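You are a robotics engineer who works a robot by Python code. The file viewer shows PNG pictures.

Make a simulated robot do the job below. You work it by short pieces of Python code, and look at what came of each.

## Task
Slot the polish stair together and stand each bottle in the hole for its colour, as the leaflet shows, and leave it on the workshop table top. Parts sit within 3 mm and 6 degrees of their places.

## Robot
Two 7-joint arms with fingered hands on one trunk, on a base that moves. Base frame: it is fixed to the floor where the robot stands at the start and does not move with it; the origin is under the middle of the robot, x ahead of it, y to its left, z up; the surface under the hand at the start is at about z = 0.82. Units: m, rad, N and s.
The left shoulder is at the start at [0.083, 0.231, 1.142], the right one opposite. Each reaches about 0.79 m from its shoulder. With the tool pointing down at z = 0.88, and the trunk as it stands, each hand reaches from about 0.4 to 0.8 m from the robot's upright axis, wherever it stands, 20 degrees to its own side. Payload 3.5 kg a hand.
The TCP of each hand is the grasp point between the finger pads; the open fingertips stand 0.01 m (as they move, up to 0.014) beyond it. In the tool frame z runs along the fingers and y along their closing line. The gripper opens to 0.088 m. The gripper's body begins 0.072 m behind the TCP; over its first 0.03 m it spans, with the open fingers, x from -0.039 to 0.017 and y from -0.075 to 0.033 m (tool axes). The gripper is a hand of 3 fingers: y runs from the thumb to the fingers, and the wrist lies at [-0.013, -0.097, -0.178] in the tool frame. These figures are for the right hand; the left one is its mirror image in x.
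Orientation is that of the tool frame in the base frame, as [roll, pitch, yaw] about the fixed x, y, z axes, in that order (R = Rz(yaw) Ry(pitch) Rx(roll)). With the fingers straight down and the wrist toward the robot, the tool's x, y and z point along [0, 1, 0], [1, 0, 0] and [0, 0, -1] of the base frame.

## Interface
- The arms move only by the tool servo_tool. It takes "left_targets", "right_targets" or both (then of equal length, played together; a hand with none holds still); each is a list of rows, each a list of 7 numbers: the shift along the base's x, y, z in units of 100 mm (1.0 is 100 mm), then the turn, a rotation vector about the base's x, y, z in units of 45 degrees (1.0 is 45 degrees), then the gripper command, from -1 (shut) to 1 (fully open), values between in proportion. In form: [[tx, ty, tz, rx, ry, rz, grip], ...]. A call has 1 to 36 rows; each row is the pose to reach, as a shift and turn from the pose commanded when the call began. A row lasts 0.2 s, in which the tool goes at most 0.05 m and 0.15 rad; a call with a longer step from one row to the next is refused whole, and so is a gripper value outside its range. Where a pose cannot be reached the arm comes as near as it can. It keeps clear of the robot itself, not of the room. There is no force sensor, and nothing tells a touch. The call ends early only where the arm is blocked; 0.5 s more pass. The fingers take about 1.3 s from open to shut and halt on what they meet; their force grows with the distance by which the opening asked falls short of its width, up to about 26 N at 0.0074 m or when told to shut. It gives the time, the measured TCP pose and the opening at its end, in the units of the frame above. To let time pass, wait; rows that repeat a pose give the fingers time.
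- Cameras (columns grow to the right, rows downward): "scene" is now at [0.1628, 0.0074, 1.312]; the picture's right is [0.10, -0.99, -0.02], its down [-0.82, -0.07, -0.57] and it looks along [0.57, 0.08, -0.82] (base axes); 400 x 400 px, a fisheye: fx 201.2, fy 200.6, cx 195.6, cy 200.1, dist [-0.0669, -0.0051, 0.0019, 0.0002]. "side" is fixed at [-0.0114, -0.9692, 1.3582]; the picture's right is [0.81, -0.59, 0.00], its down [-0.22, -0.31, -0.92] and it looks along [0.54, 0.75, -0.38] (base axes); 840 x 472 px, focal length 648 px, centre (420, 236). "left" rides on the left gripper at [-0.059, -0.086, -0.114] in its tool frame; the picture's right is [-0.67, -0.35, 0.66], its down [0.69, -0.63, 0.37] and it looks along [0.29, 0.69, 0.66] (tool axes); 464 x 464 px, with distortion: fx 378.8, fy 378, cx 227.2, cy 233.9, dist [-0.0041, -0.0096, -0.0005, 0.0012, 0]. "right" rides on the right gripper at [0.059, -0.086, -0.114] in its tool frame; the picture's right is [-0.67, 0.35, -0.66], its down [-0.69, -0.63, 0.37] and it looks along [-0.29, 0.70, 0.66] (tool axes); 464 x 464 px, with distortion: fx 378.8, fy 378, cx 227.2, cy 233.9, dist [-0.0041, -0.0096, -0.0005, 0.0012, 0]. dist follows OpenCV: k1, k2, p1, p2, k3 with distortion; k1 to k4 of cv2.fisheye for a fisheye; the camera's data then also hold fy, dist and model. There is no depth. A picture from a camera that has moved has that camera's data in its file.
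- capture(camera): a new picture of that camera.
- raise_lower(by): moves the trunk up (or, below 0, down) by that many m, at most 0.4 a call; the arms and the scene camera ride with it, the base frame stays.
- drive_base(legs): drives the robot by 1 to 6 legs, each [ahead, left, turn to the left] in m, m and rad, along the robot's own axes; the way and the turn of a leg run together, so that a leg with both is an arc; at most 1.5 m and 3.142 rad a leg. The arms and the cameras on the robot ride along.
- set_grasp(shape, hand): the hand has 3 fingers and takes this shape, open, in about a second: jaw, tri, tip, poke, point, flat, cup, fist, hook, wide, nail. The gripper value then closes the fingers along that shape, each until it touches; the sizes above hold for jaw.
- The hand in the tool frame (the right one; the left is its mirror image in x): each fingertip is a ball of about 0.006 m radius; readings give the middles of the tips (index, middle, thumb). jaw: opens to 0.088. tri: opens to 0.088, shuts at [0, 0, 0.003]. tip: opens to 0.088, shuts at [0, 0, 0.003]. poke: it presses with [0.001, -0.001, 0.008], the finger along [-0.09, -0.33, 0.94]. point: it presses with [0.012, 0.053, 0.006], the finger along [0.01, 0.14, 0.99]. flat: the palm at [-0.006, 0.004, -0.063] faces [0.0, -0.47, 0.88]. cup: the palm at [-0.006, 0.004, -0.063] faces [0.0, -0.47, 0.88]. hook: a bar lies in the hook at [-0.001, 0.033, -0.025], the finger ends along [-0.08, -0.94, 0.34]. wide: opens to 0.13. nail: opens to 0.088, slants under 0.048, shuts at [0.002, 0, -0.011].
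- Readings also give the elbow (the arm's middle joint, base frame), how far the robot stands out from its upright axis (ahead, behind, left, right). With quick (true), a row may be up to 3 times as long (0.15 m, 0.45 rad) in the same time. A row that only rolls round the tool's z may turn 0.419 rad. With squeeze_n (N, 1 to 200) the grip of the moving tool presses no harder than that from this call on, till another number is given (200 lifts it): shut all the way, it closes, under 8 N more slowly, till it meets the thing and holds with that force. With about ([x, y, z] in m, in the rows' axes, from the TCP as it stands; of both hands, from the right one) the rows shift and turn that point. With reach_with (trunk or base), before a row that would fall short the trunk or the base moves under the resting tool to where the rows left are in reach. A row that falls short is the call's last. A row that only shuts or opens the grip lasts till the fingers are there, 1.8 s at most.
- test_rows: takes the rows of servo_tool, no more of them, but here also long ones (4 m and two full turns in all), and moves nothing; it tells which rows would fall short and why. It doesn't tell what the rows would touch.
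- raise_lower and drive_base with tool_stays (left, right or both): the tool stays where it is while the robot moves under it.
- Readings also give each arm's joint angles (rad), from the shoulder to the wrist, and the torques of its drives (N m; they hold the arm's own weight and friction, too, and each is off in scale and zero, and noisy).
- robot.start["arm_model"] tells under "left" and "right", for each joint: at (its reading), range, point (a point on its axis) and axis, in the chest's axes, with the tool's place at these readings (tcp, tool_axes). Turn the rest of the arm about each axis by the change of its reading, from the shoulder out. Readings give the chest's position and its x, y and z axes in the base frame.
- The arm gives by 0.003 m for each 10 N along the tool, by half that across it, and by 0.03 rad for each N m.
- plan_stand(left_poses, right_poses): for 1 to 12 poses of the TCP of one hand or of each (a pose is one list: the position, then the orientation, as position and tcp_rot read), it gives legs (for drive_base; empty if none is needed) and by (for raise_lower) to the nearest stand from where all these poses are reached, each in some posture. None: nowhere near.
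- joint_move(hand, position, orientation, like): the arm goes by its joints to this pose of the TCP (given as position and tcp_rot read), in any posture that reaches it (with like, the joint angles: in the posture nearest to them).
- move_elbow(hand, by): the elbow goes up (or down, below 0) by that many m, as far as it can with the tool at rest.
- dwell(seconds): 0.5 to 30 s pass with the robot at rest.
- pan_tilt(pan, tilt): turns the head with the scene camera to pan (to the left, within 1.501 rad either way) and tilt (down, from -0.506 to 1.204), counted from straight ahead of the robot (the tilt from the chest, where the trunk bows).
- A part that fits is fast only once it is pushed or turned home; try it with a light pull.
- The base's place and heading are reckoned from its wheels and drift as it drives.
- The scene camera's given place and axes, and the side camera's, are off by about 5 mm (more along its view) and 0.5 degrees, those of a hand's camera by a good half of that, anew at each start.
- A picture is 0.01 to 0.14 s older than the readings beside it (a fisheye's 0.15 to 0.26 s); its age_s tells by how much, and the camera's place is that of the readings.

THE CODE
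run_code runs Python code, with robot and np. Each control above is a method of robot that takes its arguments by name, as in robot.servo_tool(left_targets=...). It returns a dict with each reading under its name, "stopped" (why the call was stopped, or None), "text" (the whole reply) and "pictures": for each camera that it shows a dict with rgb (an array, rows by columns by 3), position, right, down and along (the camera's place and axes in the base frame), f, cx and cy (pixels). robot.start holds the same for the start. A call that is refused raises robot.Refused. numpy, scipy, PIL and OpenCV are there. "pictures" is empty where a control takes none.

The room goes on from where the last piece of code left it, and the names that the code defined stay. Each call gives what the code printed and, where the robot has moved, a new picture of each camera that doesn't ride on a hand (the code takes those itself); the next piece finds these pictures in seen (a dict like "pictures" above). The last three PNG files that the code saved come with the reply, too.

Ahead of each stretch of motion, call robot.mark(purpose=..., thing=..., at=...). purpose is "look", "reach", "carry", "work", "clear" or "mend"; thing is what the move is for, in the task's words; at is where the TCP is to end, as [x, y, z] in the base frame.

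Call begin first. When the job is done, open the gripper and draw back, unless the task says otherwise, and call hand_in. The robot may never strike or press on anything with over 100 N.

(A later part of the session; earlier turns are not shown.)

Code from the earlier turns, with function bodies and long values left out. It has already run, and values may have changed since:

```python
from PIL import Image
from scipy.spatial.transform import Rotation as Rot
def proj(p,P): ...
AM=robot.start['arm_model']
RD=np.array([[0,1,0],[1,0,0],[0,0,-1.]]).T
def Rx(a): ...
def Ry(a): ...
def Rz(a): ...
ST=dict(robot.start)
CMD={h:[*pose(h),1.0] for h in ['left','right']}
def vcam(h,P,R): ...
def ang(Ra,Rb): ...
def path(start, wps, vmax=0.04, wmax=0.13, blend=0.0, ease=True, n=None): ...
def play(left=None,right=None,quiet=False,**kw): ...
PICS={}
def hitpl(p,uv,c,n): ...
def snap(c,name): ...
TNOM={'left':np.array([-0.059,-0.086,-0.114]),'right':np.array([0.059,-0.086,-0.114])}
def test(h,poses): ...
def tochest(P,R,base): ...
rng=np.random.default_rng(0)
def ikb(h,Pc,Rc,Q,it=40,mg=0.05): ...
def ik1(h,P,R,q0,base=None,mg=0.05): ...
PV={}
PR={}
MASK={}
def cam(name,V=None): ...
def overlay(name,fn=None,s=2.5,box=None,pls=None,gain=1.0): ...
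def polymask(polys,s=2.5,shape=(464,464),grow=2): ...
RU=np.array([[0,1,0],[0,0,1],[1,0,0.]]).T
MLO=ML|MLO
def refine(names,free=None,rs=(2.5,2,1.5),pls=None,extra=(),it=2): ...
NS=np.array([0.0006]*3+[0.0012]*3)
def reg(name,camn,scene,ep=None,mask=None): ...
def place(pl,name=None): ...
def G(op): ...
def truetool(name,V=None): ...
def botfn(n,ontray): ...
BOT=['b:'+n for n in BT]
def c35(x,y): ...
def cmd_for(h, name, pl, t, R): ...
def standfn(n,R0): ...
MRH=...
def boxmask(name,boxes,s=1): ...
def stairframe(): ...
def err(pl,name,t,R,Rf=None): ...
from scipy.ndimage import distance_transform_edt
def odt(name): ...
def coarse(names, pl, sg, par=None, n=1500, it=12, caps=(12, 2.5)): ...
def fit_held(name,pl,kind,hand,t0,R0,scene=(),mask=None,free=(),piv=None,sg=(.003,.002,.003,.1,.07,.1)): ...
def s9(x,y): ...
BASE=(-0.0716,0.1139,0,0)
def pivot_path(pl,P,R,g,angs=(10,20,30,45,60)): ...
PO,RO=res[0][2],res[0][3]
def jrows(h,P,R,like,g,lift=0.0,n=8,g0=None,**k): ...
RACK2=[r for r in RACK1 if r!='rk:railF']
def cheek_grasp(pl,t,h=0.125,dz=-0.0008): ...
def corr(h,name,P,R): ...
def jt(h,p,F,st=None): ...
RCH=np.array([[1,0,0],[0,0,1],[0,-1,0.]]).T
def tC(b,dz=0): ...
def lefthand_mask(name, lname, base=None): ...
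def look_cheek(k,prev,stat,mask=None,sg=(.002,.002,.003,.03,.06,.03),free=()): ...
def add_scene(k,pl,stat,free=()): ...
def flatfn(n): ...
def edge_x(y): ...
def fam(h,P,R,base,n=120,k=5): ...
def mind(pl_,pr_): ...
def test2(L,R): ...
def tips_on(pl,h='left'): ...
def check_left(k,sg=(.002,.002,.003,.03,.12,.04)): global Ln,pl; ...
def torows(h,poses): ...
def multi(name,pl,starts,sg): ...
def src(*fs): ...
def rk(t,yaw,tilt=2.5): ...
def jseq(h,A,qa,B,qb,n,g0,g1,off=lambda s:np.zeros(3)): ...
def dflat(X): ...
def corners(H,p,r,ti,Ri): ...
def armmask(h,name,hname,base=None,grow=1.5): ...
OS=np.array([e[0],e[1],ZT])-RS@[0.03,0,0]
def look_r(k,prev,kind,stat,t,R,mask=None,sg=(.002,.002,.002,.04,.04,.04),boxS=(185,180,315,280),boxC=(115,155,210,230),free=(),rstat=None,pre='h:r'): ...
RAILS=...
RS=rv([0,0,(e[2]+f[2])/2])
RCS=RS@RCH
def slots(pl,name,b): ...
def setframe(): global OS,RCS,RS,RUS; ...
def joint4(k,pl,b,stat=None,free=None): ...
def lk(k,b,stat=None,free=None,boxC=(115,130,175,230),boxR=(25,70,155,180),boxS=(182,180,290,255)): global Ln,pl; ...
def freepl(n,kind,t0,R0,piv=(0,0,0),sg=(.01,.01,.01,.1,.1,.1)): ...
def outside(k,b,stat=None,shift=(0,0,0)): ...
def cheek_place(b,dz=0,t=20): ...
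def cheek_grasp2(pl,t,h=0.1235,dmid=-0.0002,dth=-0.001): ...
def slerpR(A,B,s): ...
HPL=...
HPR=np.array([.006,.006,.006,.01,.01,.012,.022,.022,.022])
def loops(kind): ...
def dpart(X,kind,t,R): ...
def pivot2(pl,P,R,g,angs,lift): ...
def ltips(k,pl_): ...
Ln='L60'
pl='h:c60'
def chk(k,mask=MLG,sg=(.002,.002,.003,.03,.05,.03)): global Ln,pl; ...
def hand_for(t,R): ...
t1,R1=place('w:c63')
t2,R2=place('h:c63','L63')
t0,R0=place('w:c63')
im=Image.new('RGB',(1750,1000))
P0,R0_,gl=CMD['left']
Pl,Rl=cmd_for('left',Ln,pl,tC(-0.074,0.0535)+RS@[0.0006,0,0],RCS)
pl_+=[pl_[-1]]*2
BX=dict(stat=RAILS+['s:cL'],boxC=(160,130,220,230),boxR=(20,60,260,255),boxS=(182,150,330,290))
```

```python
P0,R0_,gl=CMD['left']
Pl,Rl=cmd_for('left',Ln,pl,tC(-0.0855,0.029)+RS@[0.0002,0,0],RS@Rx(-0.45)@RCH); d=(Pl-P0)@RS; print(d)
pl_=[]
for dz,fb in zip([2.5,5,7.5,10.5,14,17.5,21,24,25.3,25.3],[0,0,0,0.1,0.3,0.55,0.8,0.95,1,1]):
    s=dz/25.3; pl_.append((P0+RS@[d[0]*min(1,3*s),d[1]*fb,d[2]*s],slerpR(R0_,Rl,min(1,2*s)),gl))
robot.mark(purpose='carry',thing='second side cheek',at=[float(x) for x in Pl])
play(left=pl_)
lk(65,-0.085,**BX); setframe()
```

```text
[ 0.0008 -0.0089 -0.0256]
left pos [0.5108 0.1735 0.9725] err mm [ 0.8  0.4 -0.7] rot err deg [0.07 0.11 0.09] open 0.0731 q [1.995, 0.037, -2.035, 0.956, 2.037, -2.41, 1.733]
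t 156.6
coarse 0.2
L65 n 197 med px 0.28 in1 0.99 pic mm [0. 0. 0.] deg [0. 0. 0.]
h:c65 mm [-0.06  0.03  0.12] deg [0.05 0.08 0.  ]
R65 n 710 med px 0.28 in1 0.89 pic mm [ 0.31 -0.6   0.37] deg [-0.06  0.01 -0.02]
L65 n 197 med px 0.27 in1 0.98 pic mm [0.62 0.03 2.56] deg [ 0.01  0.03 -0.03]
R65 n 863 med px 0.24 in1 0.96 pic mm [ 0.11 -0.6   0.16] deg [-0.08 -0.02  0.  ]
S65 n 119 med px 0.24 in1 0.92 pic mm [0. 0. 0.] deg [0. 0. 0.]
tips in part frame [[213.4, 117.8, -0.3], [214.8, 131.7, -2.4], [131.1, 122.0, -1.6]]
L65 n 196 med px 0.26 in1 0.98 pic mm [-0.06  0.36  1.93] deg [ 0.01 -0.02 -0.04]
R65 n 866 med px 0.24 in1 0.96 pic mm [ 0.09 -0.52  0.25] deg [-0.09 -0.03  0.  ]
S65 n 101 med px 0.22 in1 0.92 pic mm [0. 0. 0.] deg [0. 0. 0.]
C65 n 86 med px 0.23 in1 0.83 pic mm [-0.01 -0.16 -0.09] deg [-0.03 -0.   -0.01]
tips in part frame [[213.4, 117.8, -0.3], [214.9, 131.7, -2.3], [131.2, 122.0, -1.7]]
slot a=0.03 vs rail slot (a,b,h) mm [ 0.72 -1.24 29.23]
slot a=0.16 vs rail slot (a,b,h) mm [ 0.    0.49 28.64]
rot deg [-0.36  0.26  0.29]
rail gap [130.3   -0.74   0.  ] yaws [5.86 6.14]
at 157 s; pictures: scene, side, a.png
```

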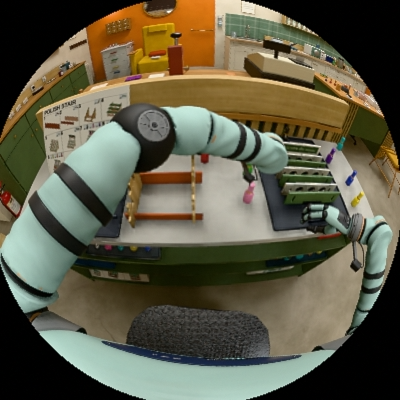

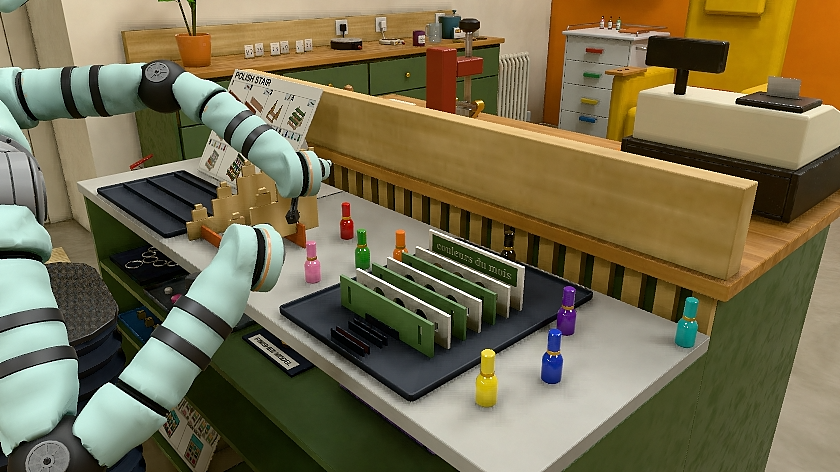

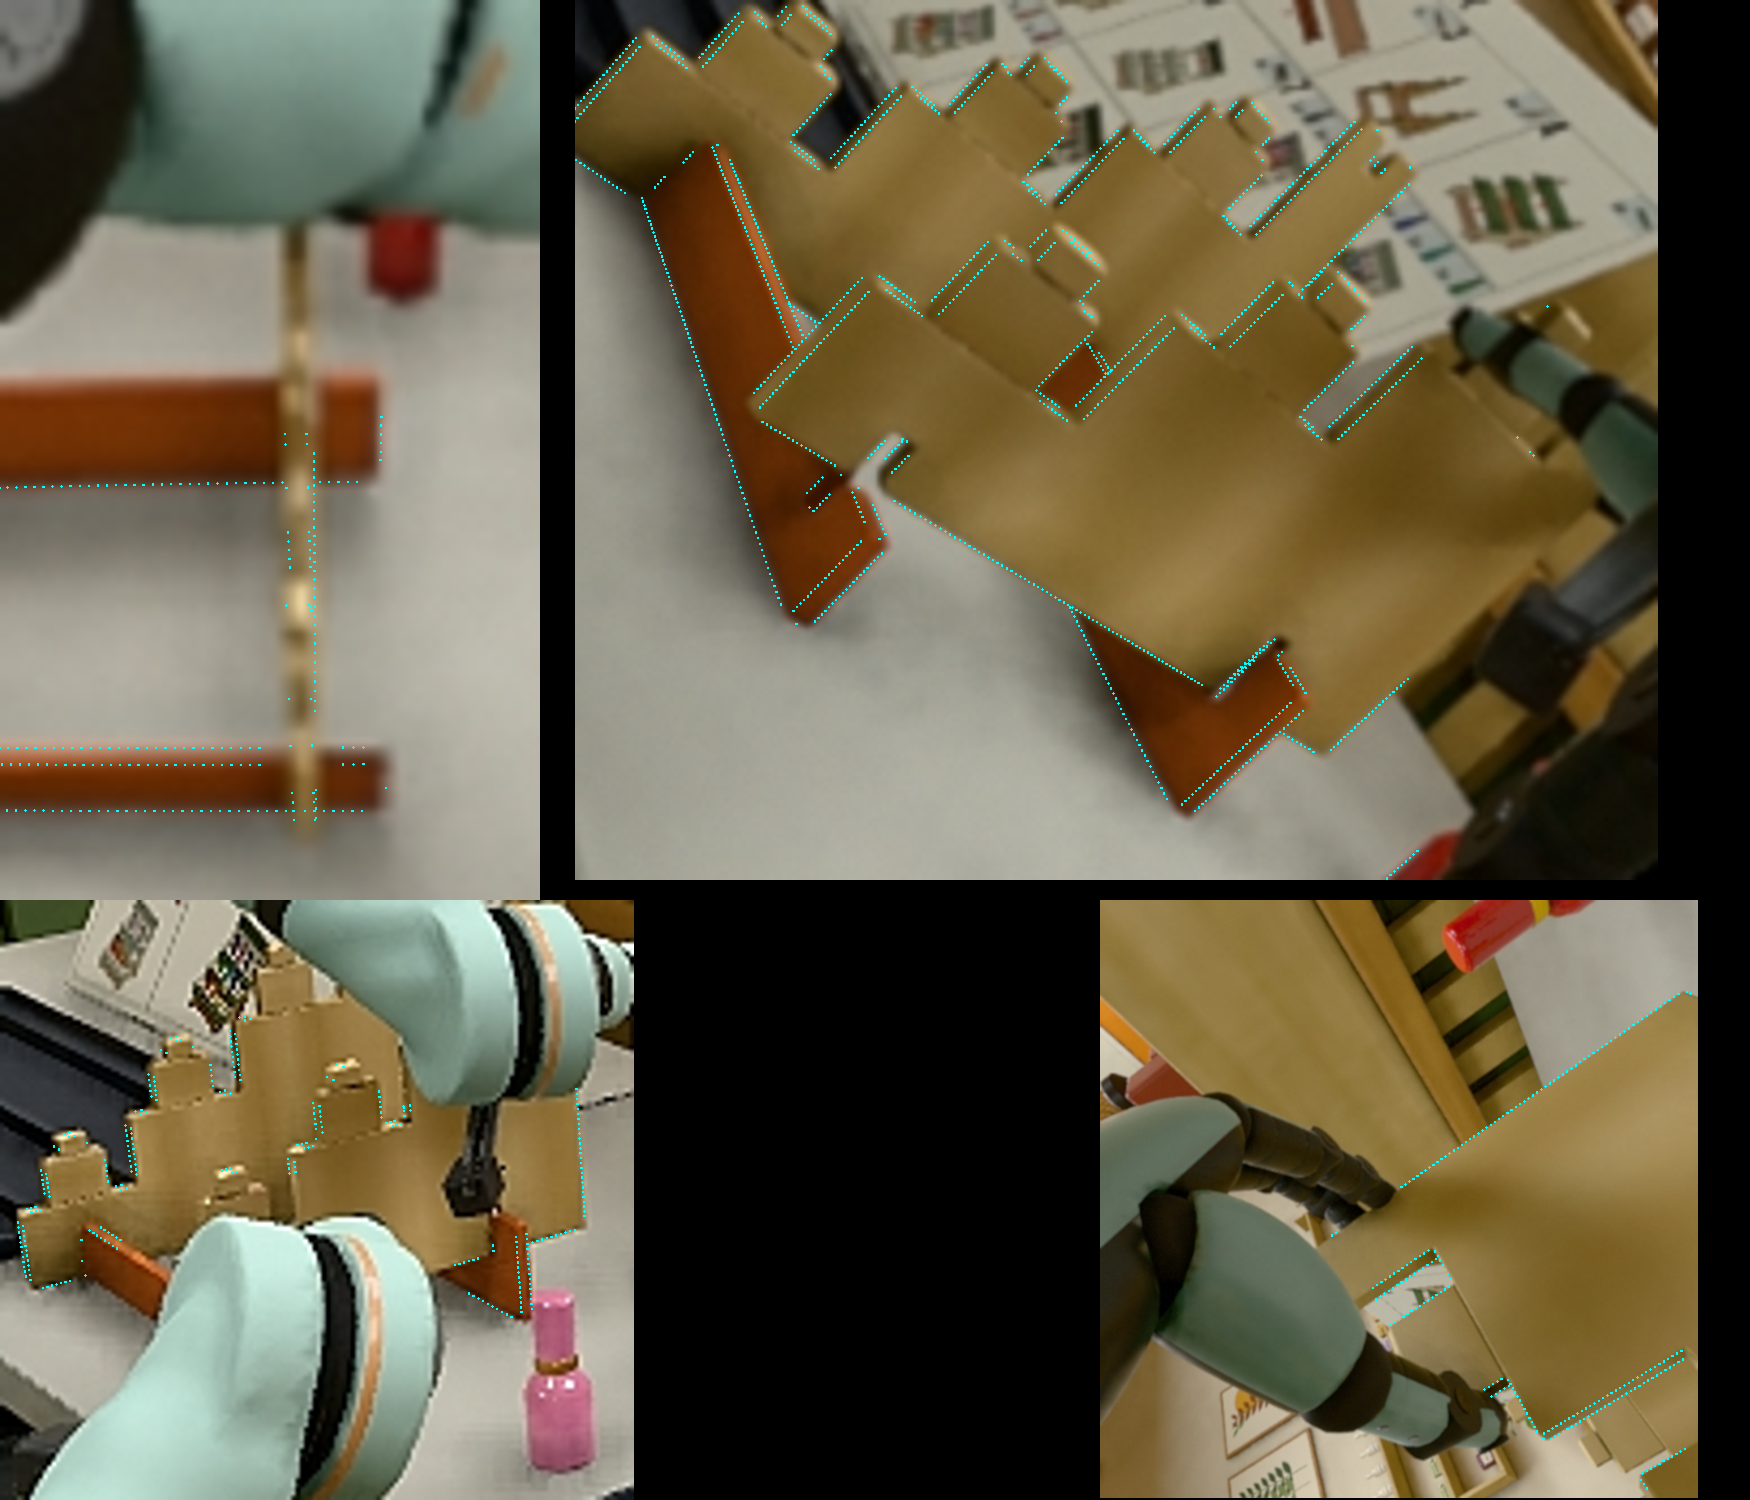

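```python
P0,R0_,gl=CMD['left']; R1=Rz(-0.5)@R0_
dzs=[2,4,6,8.5,11,13.5,15.5,17.5,20,23,26,28.5,30,30]
pl_=[(P0+RS@[-0.0004,0,-d*1e-3],R1,gl) for d in dzs]
robot.mark(purpose='work',thing='second side cheek',at=[float(x) for x in pl_[-1][0]])
play(left=pl_); print(ST['left_joint torques'],PICS['L65']['st']['left_joint torques'],jt('left',CMD['left'][0],[0,0,10.]).round(2))
lk(66,-0.085,free=RAILS+['s:cL'],**BX); setframe()
```

```text
left pos [0.5086 0.1729 0.9439] err mm [-1.  -0.2  0.7] rot err deg [ 0.03 -0.06  0.02] open 0.0736 q [1.929, -0.002, -2.051, 0.908, 1.981, -2.377, 1.73]
t 159.5
[14.3, 5.31, 2.22, -2.46, -0.26, -0.03, 0.1] [16.55, 5.73, 2.41, -2.71, -0.59, -0.52, 0.14] [-5.03 -1.71  0.35  1.59  1.36  1.82  0.24]
coarse 0.22
L66 n 199 med px 0.28 in1 0.96 pic mm [0. 0. 0.] deg [0. 0. 0.]
h:c66 mm [ 0.84 -0.13 -0.42] deg [ 0.21  0.24 -0.23]
R66 n 713 med px 0.30 in1 0.89 pic mm [ 0.35 -0.45  0.62] deg [-0.07  0.   -0.01]
L66 n 200 med px 0.27 in1 0.96 pic mm [ 0.51 -0.35  1.57] deg [-0.02 -0.01 -0.02]
R66 n 860 med px 0.23 in1 0.95 pic mm [ 0.15 -0.57  0.13] deg [-0.09 -0.02 -0.01]
S66 n 87 med px 0.22 in1 0.90 pic mm [0. 0. 0.] deg [0. 0. 0.]
tips in part frame [[213.3, 116.8, -0.2], [215.1, 130.6, -1.9], [132.0, 123.4, -2.7]]
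L66 n 201 med px 0.26 in1 0.97 pic mm [ 0.5  -0.26  1.52] deg [-0.03  0.   -0.02]
R66 n 863 med px 0.22 in1 0.95 pic mm [ 0.15 -0.52  0.14] deg [-0.1  -0.02 -0.  ]
S66 n 74 med px 0.23 in1 0.89 pic mm [0. 0. 0.] deg [0. 0. 0.]
C66 n 59 med px 0.52 in1 0.86 pic mm [-0.05 -0.13  0.01] deg [-0.02  0.   -0.  ]
tips in part frame [[213.3, 116.8, -0.2], [215.1, 130.6, -1.9], [132.1, 123.4, -2.7]]
slot a=0.03 vs rail slot (a,b,h) mm [ 0.51  0.04 -0.24]
slot a=0.16 vs rail slot (a,b,h) mm [ 0.8   0.61 -0.27]
rot deg [ 0.03  0.01 -0.12]
rail gap [129.71  -0.2    0.  ] yaws [5.72 5.72]
at 160 s; pictures: scene, side, a.png
```

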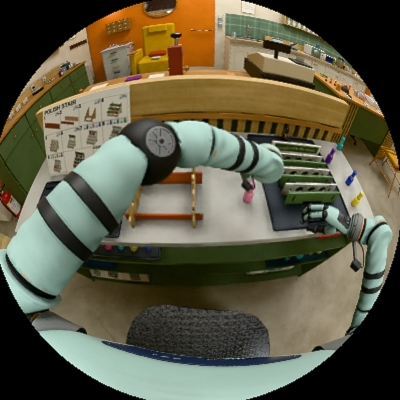

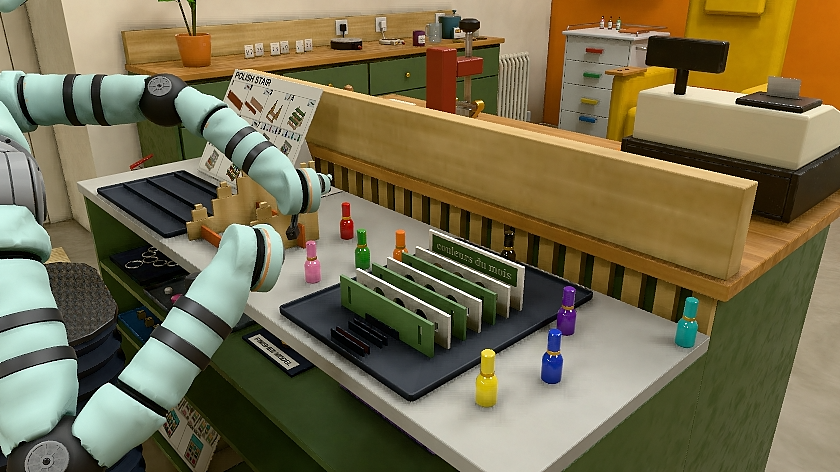

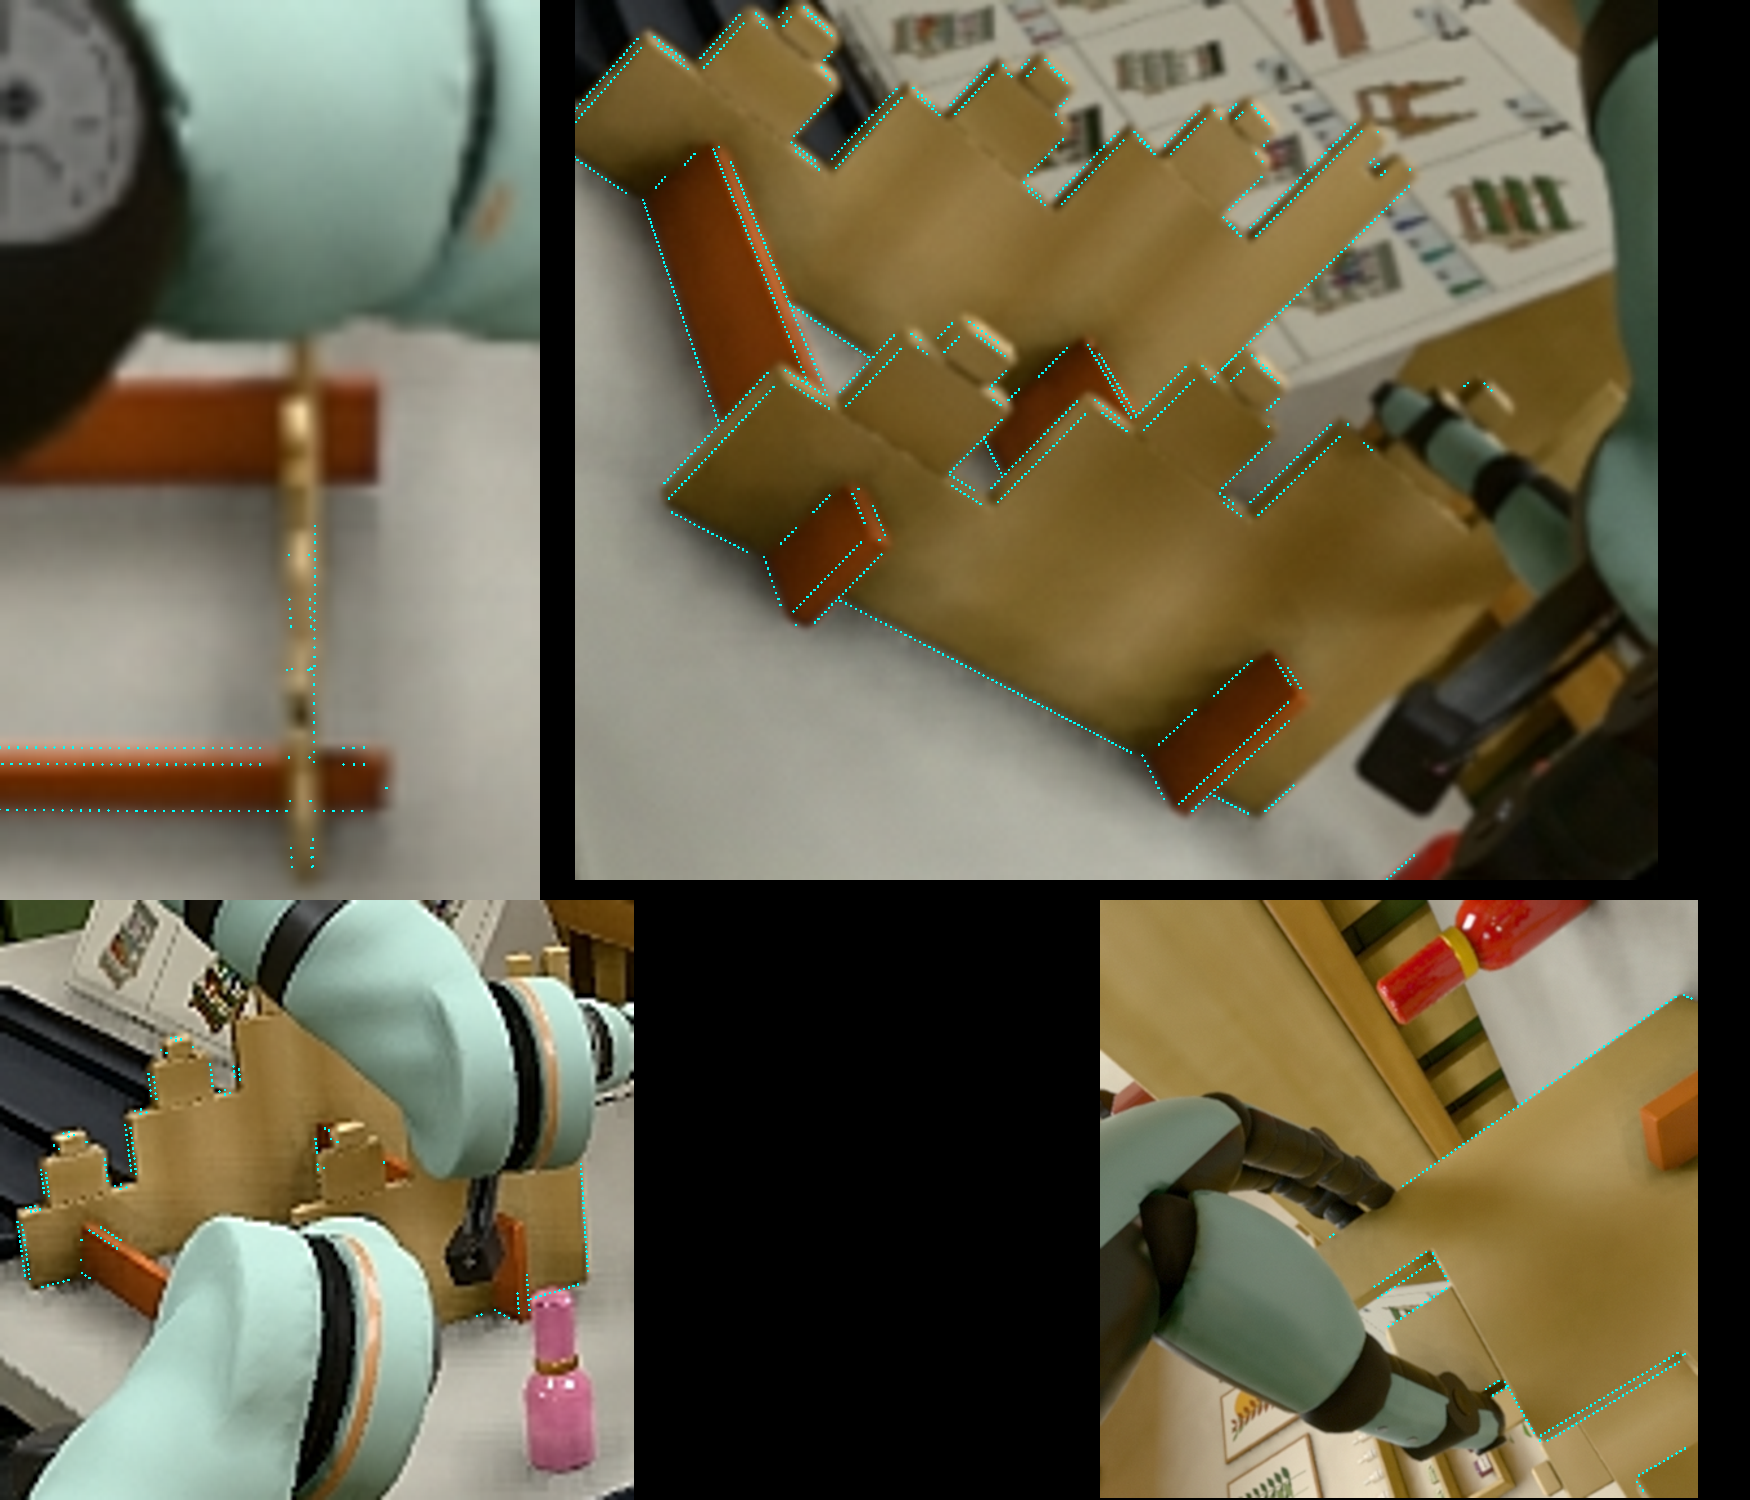

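```python
t_,R_=place(pl,Ln); freepl('s:cR','cheek',t_,R_,(.1,0,0),sg=(.003,.003,.0002,.03,.002,.03))
CHK=['s:cL','s:cR']
def vis(h,P,R,X):
    c=vcam(h,P,R); return proj(c,np.array(X)).round()
SP=lambda a,b,h: OS+RS@[a,b,h]
best=[]
for yaw in (-55,-65,-75):
  for pit in (-10,-20):
    R=Rz(yaw)@Ry(pit)@RD
    for P in ([0.34,0.49,0.95],[0.36,0.50,0.96],[0.32,0.48,0.96]):
        P=np.array(P); U=vis('left',P,R,[SP(0,0.11,0.04),SP(0.03,0.085,0.07),SP(0.15,0.085,0.145),SP(0.195,0.085,0.2),SP(0.03,-0.085,0.07),SP(0.15,-0.085,0.145)])
        q,e=ik1('left',P,R,[0.8,1.2,-0.8,1.8,1.5,-1.2,-0.5]); print(yaw,pit,P,U.astype(int).tolist(),q.round(2),round(e,3))
# finger outline in RF pose from the side picture 38
c=cam('S38'); P_,R_=truetool('R38')
for nm,uv in (('tip',(171.7,269.7)),('dip',(170.5,279)),('pip',(162.2,289)),('mcp',(140.4,291.5))):
    X=hitpl(c,np.array(uv),P_+R_@[0.005,0,0],R_[:,0]); print(nm,((X-P_)@R_*1e3).round(1))
```

```text
-55 -10 [0.34 0.49 0.95] [[393, 156], [327, 126], [147, 144], [60, 130], [324, 10], [187, 34]] [ 1.03  2.02 -1.23  1.99  2.81 -0.77 -1.14] 0.031
-55 -10 [0.36 0.5  0.96] [[429, 142], [361, 113], [174, 132], [87, 118], [349, -1], [208, 24]] [ 0.68  1.97 -0.84  1.88  2.81 -0.85 -1.1 ] 0.04
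-55 -10 [0.32 0.48 0.96] [[372, 186], [311, 156], [140, 169], [58, 156], [312, 36], [180, 57]] [ 1.29  2.08 -1.46  2.09  2.81 -0.76 -1.09] 0.014
-55 -20 [0.34 0.49 0.95] [[419, 181], [353, 152], [180, 168], [103, 154], [358, 49], [227, 74]] [ 1.7   2.03 -1.96  1.93  2.81 -0.82 -1.41] 0.086
-55 -20 [0.36 0.5  0.96] [[459, 167], [388, 139], [205, 157], [127, 143], [383, 39], [247, 64]] [-0.27  1.64  0.28  1.8   2.81 -0.96 -0.98] 0.0
-55 -20 [0.32 0.48 0.96] [[398, 211], [337, 181], [173, 192], [99, 177], [347, 74], [220, 95]] [ 2.1   2.16 -2.27  2.04  2.81 -0.82 -1.21] 0.026
-65 -10 [0.34 0.49 0.95] [[359, 168], [295, 147], [122, 178], [33, 171], [277, 50], [151, 79]] [ 0.56  1.96 -0.73  1.87  2.81 -0.98 -1.21] 0.059
-65 -10 [0.36 0.5  0.96] [[390, 152], [325, 132], [149, 164], [60, 157], [298, 39], [171, 68]] [ 0.12  1.75 -0.09  1.75  2.81 -1.16 -0.92] 0.001
-65 -10 [0.32 0.48 0.96] [[343, 198], [283, 176], [117, 204], [31, 197], [269, 74], [146, 100]] [ 1.16  2.03 -1.32  1.99  2.81 -0.95 -1.19] 0.045
-65 -20 [0.34 0.49 0.95] [[385, 193], [322, 172], [155, 199], [76, 189], [313, 87], [193, 114]] [-0.15  1.55  0.22  1.79  2.81 -1.18 -0.97] 0.0
-65 -20 [0.36 0.5  0.96] [[418, 179], [352, 159], [180, 187], [100, 178], [334, 78], [211, 105]] [ 0.02  1.54  0.12  1.7   2.81 -1.27 -0.91] 0.0
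-65 -20 [0.32 0.48 0.96] [[369, 224], [309, 201], [148, 223], [72, 214], [304, 110], [187, 134]] [ 1.54  2.03 -1.77  1.91  2.81 -1.03 -1.4 ] 0.107
-75 -10 [0.34 0.49 0.95] [[329, 182], [267, 168], [99, 213], [6, 213], [238, 88], [119, 122]] [ 0.14  1.67 -0.07  1.76  2.81 -1.34 -0.94] 0.002
-75 -10 [0.36 0.5  0.96] [[355, 166], [293, 153], [125, 198], [34, 197], [256, 78], [137, 111]] [ 0.34  1.63 -0.2   1.66  2.81 -1.43 -0.89] 0.003
-75 -10 [0.32 0.48 0.96] [[318, 212], [258, 197], [94, 240], [4, 241], [232, 110], [115, 143]] [ 0.69  1.96 -0.82  1.87  2.81 -1.15 -1.24] 0.073
-75 -20 [0.34 0.49 0.95] [[355, 208], [294, 193], [131, 231], [48, 226], [274, 123], [161, 153]] [ 0.09  1.43  0.12  1.69  2.81 -1.51 -0.86] 0.001
-75 -20 [0.36 0.5  0.96] [[383, 193], [320, 180], [156, 218], [74, 213], [292, 114], [178, 144]] [ 0.23  1.4   0.06  1.6   2.81 -1.61 -0.8 ] 0.002
-75 -20 [0.32 0.48 0.96] [[343, 238], [284, 222], [125, 257], [44, 252], [267, 144], [156, 172]] [ 0.55  1.96 -0.74  1.75  2.81 -1.29 -1.39] 0.151
tip [ 5.  10.6 -0. ]
dip [ 5.  28.8 -5.2]
pip [  5.   43.8 -23.9]
mcp [  5.   34.8 -64. ]
at 160 s; pictures: none, as the robot has not moved
```

```python
TG=np.array([SP(0,0.11,0.04),SP(0.03,0.085,0.07),SP(0.15,0.085,0.145),SP(0.21,0.085,0.17),SP(0.195,0.11,0.2),SP(0.03,-0.085,0.07),SP(0.15,-0.085,0.145)])
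dm=distance_transform_edt(~MLO) ; rgL=np.array(AM['left']['range'])
cand=[]
for i in range(6000):
    R=Rz(rng.uniform(-70,20))@Ry(rng.uniform(-40,15))@Rx(rng.uniform(-50,30))@RD
    cp=np.array([rng.uniform(0.2,0.42),rng.uniform(0.52,0.68),rng.uniform(0.98,1.14)]); P=cp-R@TNOM['left']
    if P[2]<0.91 or P[1]<0.46 or P[0]>0.44: continue
    c=vcam('left',P,R)
    if ((TG-cp)@c['along']).min()<0.1: continue
    U=proj(c,TG)
    if U.min()<15 or U.max()>449: continue
    if dm[U[:,1].astype(int),U[:,0].astype(int)].min()<12: continue
    v=SP(0.09,0.085,0.1)-cp; az=np.degrees(np.arctan2(v[1],v[0])); cand.append((az,P,R,np.linalg.norm(v)))
print(len(cand)); res_=[]
for az,P,R,d in cand:
    q,e=ik1('left',P,R,[0.5,1.3,-0.3,1.8,1.6,-1.2,0.0],mg=0.35)
    if e<1e-3 and q[1]<1.6: res_.append((az+0.25*np.degrees(ang(R,CMD['left'][1]))+100*d,az,d,P,R,q))
res_.sort(key=lambda x:x[0])
for s,az,d,P,R,q in res_[:6]: print(round(az),round(d,2),P.round(3),np.degrees(Rot.from_matrix(R@RD.T).as_euler('ZYX')).round(0),q.round(2),round(np.degrees(ang(R,CMD['left'][1]))),vis('left',P,R,TG).astype(int).tolist())
```

```text
82
at 160 s; pictures: none, as the robot has not moved
```

```python
res_=[]
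for az,P,R,d in cand:
    Pc_,Rc_=tochest(P,R,BASE); Q,e,pts=ikb('left',Pc_,Rc_,rng.uniform([-0.5,0.3,-1.4,1.2,0.5,-2.2,-1.5],[1.4,1.6,1.0,2.2,2.5,-0.5,1.0],(12,7)),it=25,mg=0.15)
    ok=(e<1e-3)&(Q[:,5]<-0.3)&(Q[:,1]<1.7)
    if ok.any():
        Q=Q[ok]; m=np.minimum(Q-rgL[:,0],rgL[:,1]-Q).min(1); res_.append((az,d,P,R,Q[m.argmax()],m.max()))
res_.sort(key=lambda x:x[0]); print(len(res_))
for az,d,P,R,q,m in res_[:25]: print(round(az),round(d,2),P.round(3),np.degrees(Rot.from_matrix(R@RD.T).as_euler('ZYX')).round(0),q.round(2),round(m,2),round(np.degrees(ang(R,CMD['left'][1]))))
```

```text
34
-78 0.35 [0.403 0.522 0.997] [-43. -16. -46.] [ 1.18  1.52 -1.28  1.07 -2.68 -1.85 -0.39] 0.19 134
-72 0.31 [0.392 0.504 0.981] [-60.  -1. -19.] [ 0.69  1.14  0.03  1.41  2.66 -2.27  0.18] 0.21 110
-71 0.3 [0.392 0.484 0.987] [-51.  -6. -29.] [ 0.63  1.18  0.01  1.42  2.69 -2.04  0.2 ] 0.17 117
-69 0.34 [0.375 0.536 0.974] [-43.  -4. -29.] [ 0.56  0.99  0.37  1.39  2.65 -2.45  0.52] 0.21 113
-68 0.34 [0.374 0.551 0.923] [-62. -18. -13.] [ 0.41  1.05  0.27  1.31  2.66 -2.13 -0.31] 0.21 115
-65 0.28 [0.39  0.491 0.911] [-58. -19. -13.] [ 0.47  0.74  0.45  1.51  2.42 -2.25 -0.03] 0.44 114
-65 0.33 [0.36  0.517 0.929] [-31. -26. -49.] [ 0.38  0.73  0.58  1.33  2.71 -2.23  0.31] 0.15 136
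-64 0.4 [0.337 0.602 0.94 ] [-38. -15. -28.] [ 0.42  0.87  0.73  1.3   2.7  -2.61  0.41] 0.16 115
-64 0.27 [0.371 0.468 0.914] [-43. -14. -36.] [ 0.43  0.78  0.38  1.51  2.52 -2.19  0.31] 0.34 124
-64 0.37 [0.352 0.564 0.963] [-50. -18. -19.] [ 0.32  1.07  0.45  1.41  2.68 -2.13 -0.05] 0.18 114
-64 0.34 [0.368 0.536 0.925] [-55. -30. -14.] [ 0.39  0.78  0.59  1.41  2.61 -2.27 -0.13] 0.25 119
-63 0.3 [0.354 0.48  0.963] [-29.  -1. -48.] [ 0.36  0.93  0.39  1.6   2.57 -2.09  0.7 ] 0.29 126
-63 0.34 [0.347 0.528 0.929] [-32. -23. -46.] [ 1.66  1.65 -2.36  1.39 -2.21 -1.58 -1.12] 0.21 132
-62 0.39 [0.333 0.581 0.96 ] [-33. -16. -33.] [ 0.29  0.94  0.65  1.41  2.66 -2.27  0.33] 0.2 118
-62 0.34 [0.346 0.518 0.972] [-30.  -9. -42.] [ 0.3   0.98  0.48  1.55  2.62 -2.06  0.48] 0.24 123
-62 0.33 [0.365 0.528 0.962] [-56.  -8.  -9.] [ 0.38  1.05  0.39  1.63  2.47 -2.12  0.01] 0.39 104
-61 0.33 [0.343 0.521 0.964] [-55.  -7. -19.] [ 0.35  1.15  0.3   1.59  2.64 -2.11  0.08] 0.22 111
-60 0.34 [0.338 0.51  0.995] [-23.  -4. -45.] [ 0.3   0.94  0.57  1.66  2.58 -2.11  0.77] 0.29 123
-59 0.41 [0.306 0.594 0.983] [-35.  -9. -26.] [ 0.17  1.09  0.65  1.51  2.68 -2.24  0.33] 0.18 110
-58 0.38 [0.317 0.569 0.928] [-38. -19. -26.] [ 0.19  0.87  0.67  1.53  2.59 -2.19  0.13] 0.27 115
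-58 0.32 [0.327 0.471 1.001] [-27.   6. -46.] [ 0.23  1.25  0.29  1.74  2.66 -1.81  0.67] 0.2 122
-57 0.39 [0.311 0.54  1.011] [-20.  -6. -45.] [ 0.23  0.93  0.73  1.68  2.65 -2.21  0.84] 0.21 123
-56 0.34 [0.322 0.5   0.988] [-20.  -1. -47.] [ 0.21  0.94  0.58  1.76  2.55 -2.04  0.83] 0.32 124
-56 0.33 [0.342 0.519 0.953] [-44. -17. -18.] [ 0.19  0.98  0.5   1.7   2.48 -1.91  0.03] 0.39 110
-54 0.33 [0.335 0.511 0.945] [-32. -23. -31.] [ 0.12  0.86  0.57  1.72  2.48 -1.81  0.09] 0.39 119
at 160 s; pictures: none, as the robot has not moved
```

```python
P0,R0_,gl=CMD['left']
def leftout(P,R):
    st0=(P0+[0,0,0.001],R0_,1.0)
    w=[(P0+RS@[0,-0.008,0.04],R0_,1.0,0.025),(P0+RS@[0,0.0,0.085],slerpR(R0_,R,0.1),1.0),(P0+RS@[-0.03,0.16,0.10],slerpR(R0_,R,0.45),0.3,0.048),(np.array([P[0]+0.03,P[1]-0.02,P[2]+0.06]),slerpR(R0_,R,0.8),-0.3,0.048),(P,R,G(0.018),0.04)]
    return [st0,st0]+path(st0,w,blend=0.6,wmax=0.14)
for e_,P in (((-58,-12,-10),[0.375,0.50,0.94]),((-45,-12,-15),[0.35,0.50,0.95]),((-35,-10,-15),[0.32,0.49,0.95])):
    R=Rot.from_euler('ZYX',e_,degrees=True).as_matrix()@RD; P=np.array(P); cp=P+R@TNOM['left']; v=SP(0.09,0.085,0.1)-cp
    print(e_,'az',round(np.degrees(np.arctan2(v[1],v[0]))),vis('left',P,R,TG).astype(int).tolist()); pl_=leftout(P,R); print(len(pl_)); test('left',pl_)
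```

```text
(-58, -12, -10) az -62 [[419, 159], [354, 125], [162, 124], [89, 136], [55, 115], [339, 34], [202, 38]]
19
every row is in reach
(-45, -12, -15) az -55 [[428, 194], [373, 148], [191, 114], [124, 111], [94, 91], [392, 41], [253, 23]]
19
left hand would fall short: row 19 (row 19: joint 3, 5 at its end (1 is at the shoulder); short by 0.009 m and 0.052 rad; another posture of the arm reaches the last pose; with reach_with the robot looks for a place from which the rows are in reach)
(-35, -10, -15) az -45 [[411, 203], [365, 149], [192, 97], [131, 88], [98, 70], [418, 25], [275, -5]]
18
every row is in reach
at 160 s; pictures: scene, side
```

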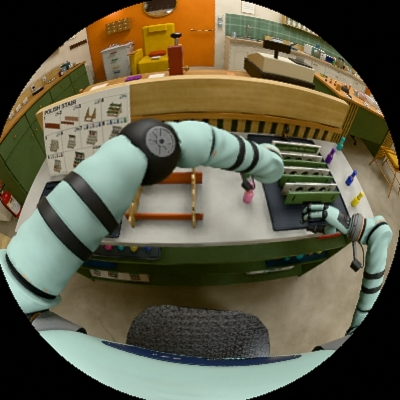

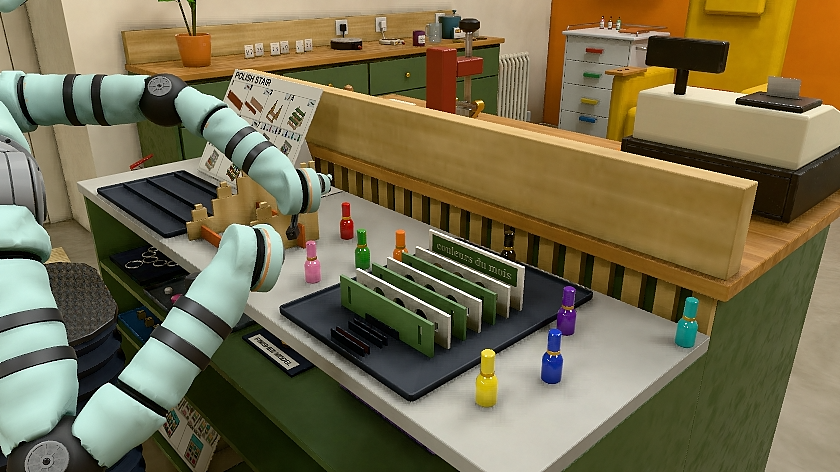

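```python
PLO=np.array([0.375,0.50,0.94]); RLO=Rot.from_euler('ZYX',(-58,-12,-10),degrees=True).as_matrix()@RD
pl_=leftout(PLO,RLO)
def hp(g,h='left'):
    X=HPL.copy(); d=(1-g)*0.022; X[[0,1],1]-=d; X[2,1]+=d; X[[3,4],1]-=0.5*d; X[5,1]+=0.5*d
    return X if h=='left' else X*[-1,1,1]
print([int(min((dpart(p+hp(g)@r.T,'cheek',*place(c))-HPR).min() for c in CHK)*1e3) for p,r,g in pl_])
def rack_grasp(n,H=0.056,depth=0.0055,tilt=5,up=0):
    t,R=place('rk:'+n); Rr=R@RU.T; return t+R@[0.0005,H-depth,-0.0005]+[0,0,up],Rr@Ry(-tilt)@RD
Pg,Rg=rack_grasp('g1'); print(Pg)
pr_=path(CMD['right'],[(Pg+[-0.03,0.01,0.055],slerpR(RO,Rg,0.8),G(0.014)),(Pg+[0,0,0.028],Rg,G(0.013),0.025)],blend=0.6,wmax=0.11); pr_+=[pr_[-1]]
pr_=[tuple(CMD['right'])]*(len(pl_)-len(pr_))+pr_; print(len(pr_),mind(pl_,pr_))
if test2(pl_,pr_):
    robot.mark(purpose='reach',thing='green shelf',at=[float(x) for x in pr_[-1][0]])
    play(left=pl_,right=pr_)
    for c_,n in(('left','L67'),('right','R67'),('side','S67'),('scene','C67')): snap(c_,n)
    im=Image.new('RGB',(1860,930)); im.paste(Image.fromarray(PICS['L67']['rgb']).resize((928,928),Image.BICUBIC),(0,0)); im.paste(Image.fromarray(PICS['R67']['rgb']).resize((928,928),Image.BICUBIC),(930,0)); im.save('a.png')
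```

```text
[3, 3, 3, 4, 6, 21, 33, 45, 69, 56, 41, 39, 58, 76, 101, 117, 124, 132, 134]
[ 0.4573 -0.2186  0.8765]
19 [0.17 0.17 0.18 0.18 0.2  0.22 0.26 0.3  0.35 0.41 0.47 0.53 0.58 0.62 0.65 0.67 0.67 0.67 0.68]
every row is in reach
left pos [0.3756 0.4983 0.9395] err mm [ 0.6 -1.7 -0.5] rot err deg [-0.2  -0.22 -0.12] open 0.0172 q [0.363, 1.642, -0.319, 1.648, 2.829, -1.246, -0.763]
right pos [ 0.4573 -0.2183  0.9041] err mm [ 0.   0.3 -0.4] rot err deg [-0.24  0.05  0.29] open 0.013 q [0.482, 0.944, -0.03, 1.991, 1.312, -1.639, 0.86]
t 164.8
at 165 s; pictures: scene, side, a.png
```

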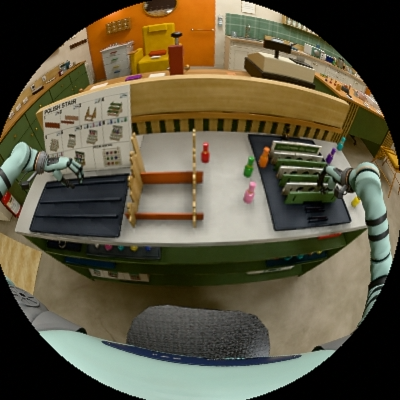

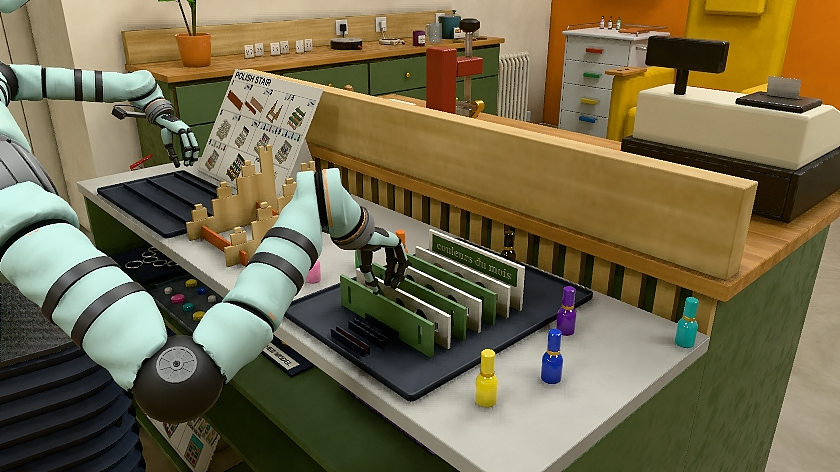

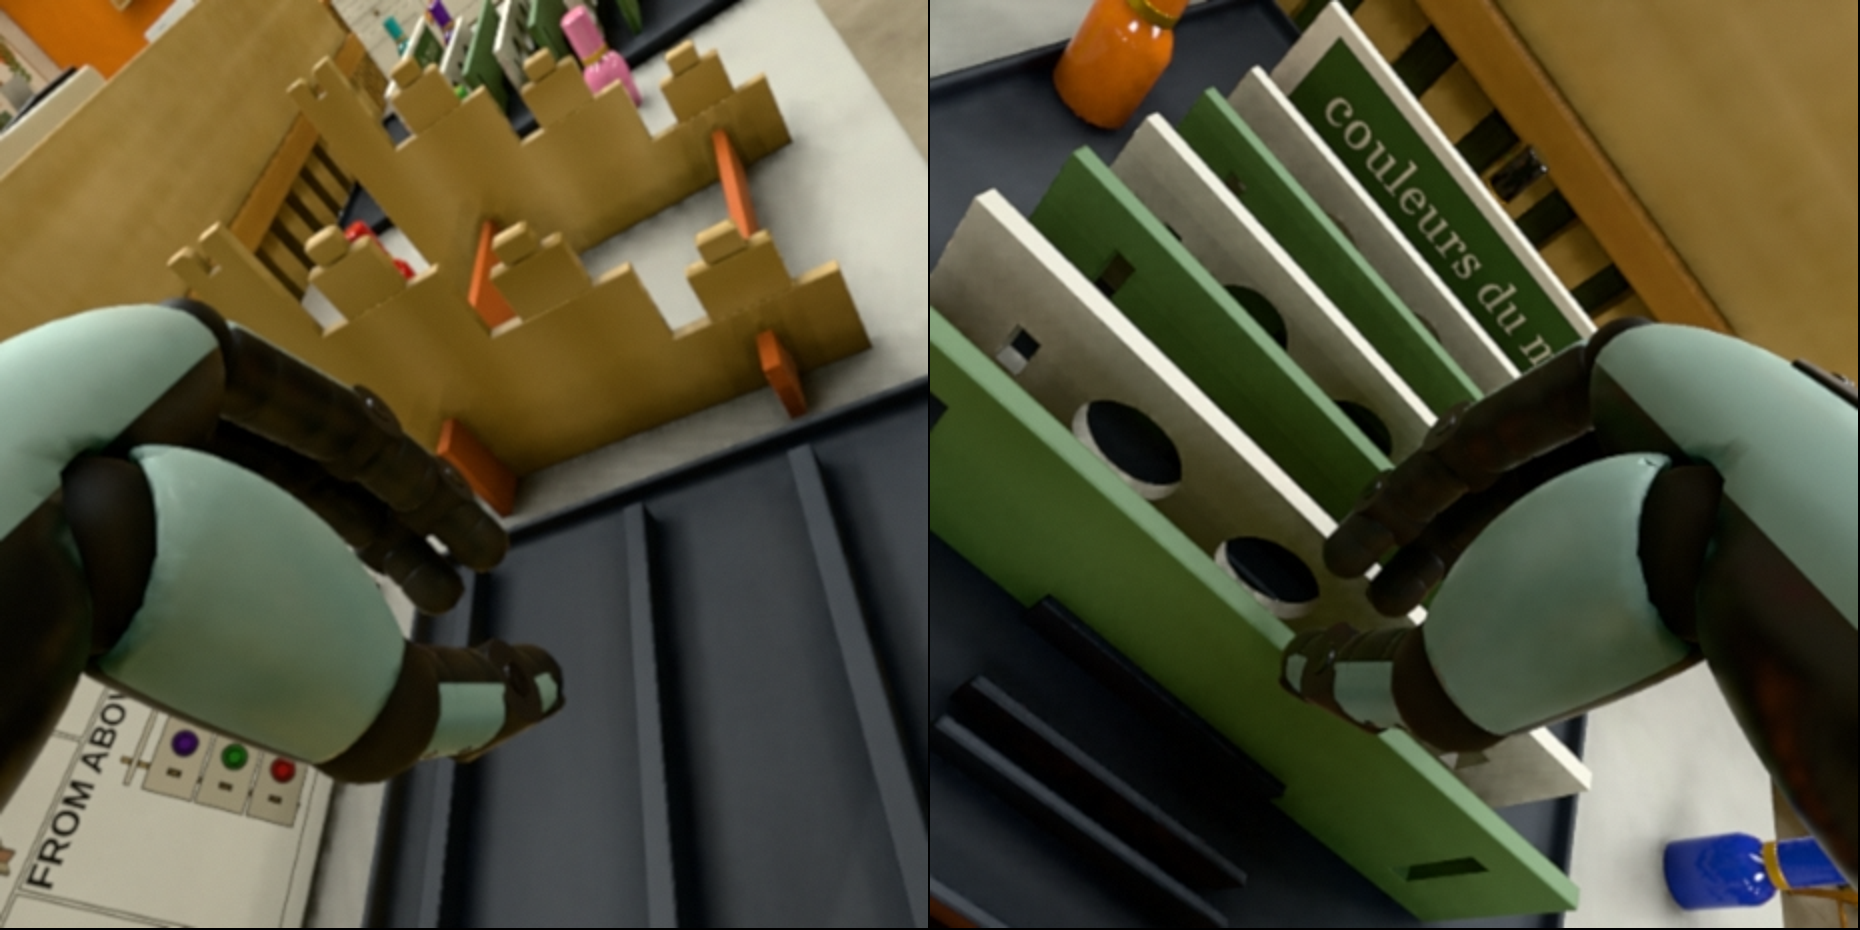

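```python
MLP=polymask([[(0,365),(100,310),(190,292),(240,310),(380,380),(450,460),(515,530),(505,575),(470,600),(500,635),(570,655),(570,705),(470,770),(340,790),(80,685),(0,820)]],s=2)
FR=CHK+RAILS
reg('L67','left',FR,None,MLP); PR['pic:L67']=(np.zeros(6),NS*2)
reg('S67','side',FR+BOT); MASK['S67']=armmask('right','S67','R67') if 'pic:R67' in PV else None
RK=[k for k in RACK2 if 'rail' not in k]; print(RACK2)
reg('R67','right',RACK2+BOT,None,MRH); refine(['R67'],free=lambda n:n=='pic:R67',rs=(3,2,1.5))
MASK['S67']=armmask('right','S67','R67'); reg('C67','scene',FR+RACK2); MASK['C67']=armmask('right','C67','R67')
refine(['L67'],free=lambda n:n=='pic:L67',rs=(4,3,2))
refine(['L67','S67','C67'],free=lambda n:n in FR+['pic:L67','pic:C67'],rs=(2.5,2,1.5)); setframe()
def frameinfo():
    for c,b in zip(CHK,(0.085,-0.085)):
        t,R=place(c); print(c,'posts (a,b) err mm',[(((t+R@[a,h,0]-SP(a,b,h))@RS)*1e3).round(1).tolist() for a,h in((0.03,0.06),(0.09,0.1),(0.15,0.135),(0.195,0.165))])
frameinfo()
print(truetool('R67')[0]-CMD['right'][0])
im=Image.new('RGB',(1860,930)); im.paste(overlay('L67',s=2.4,box=(70,0,457,300)),(0,0)); im.paste(overlay('R67',s=2),(930,0)); im.save('a.png')
```

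```text
['rk:g1', 'rk:w1', 'rk:g2', 'rk:w2', 'rk:g3', 'rk:w3', 'rk:sign', 'ho:railF', 'ho:railB', 'ho:g1', 'ho:w1', 'ho:g2', 'ho:w2', 'ho:g3', 'ho:w3', 'ho:sign']
R67 n 1051 med px 0.13 in1 0.98 pic mm [0.25 0.08 0.8 ] deg [ 0.02  0.01 -0.09]
L67 n 662 med px 0.28 in1 0.90 pic mm [-1.8   0.46 -0.44] deg [ 0.01 -0.43  0.16]
L67 n 651 med px 0.22 in1 0.92 pic mm [-0.47 -0.42  0.01] deg [ 0.   -0.23  0.12]
S67 n 186 med px 0.20 in1 0.92 pic mm [0. 0. 0.] deg [0. 0. 0.]
C67 n 342 med px 0.34 in1 0.88 pic mm [ 0.2  -0.17 -0.23] deg [-0.03 -0.03 -0.01]
rail gap [129.85  -0.1    0.  ] yaws [5.91 5.93]
s:cL posts (a,b) err mm [[0.0, 0.5, -0.1], [0.1, 0.2, -0.1], [0.1, -0.1, -0.1], [0.1, -0.4, -0.1]]
s:cR posts (a,b) err mm [[0.7, -0.6, -0.3], [0.7, -0.5, -0.2], [0.6, -0.4, -0.2], [0.6, -0.3, -0.1]]
[ 0.     -0.0005 -0.0001]
at 165 s; pictures: a.png
```

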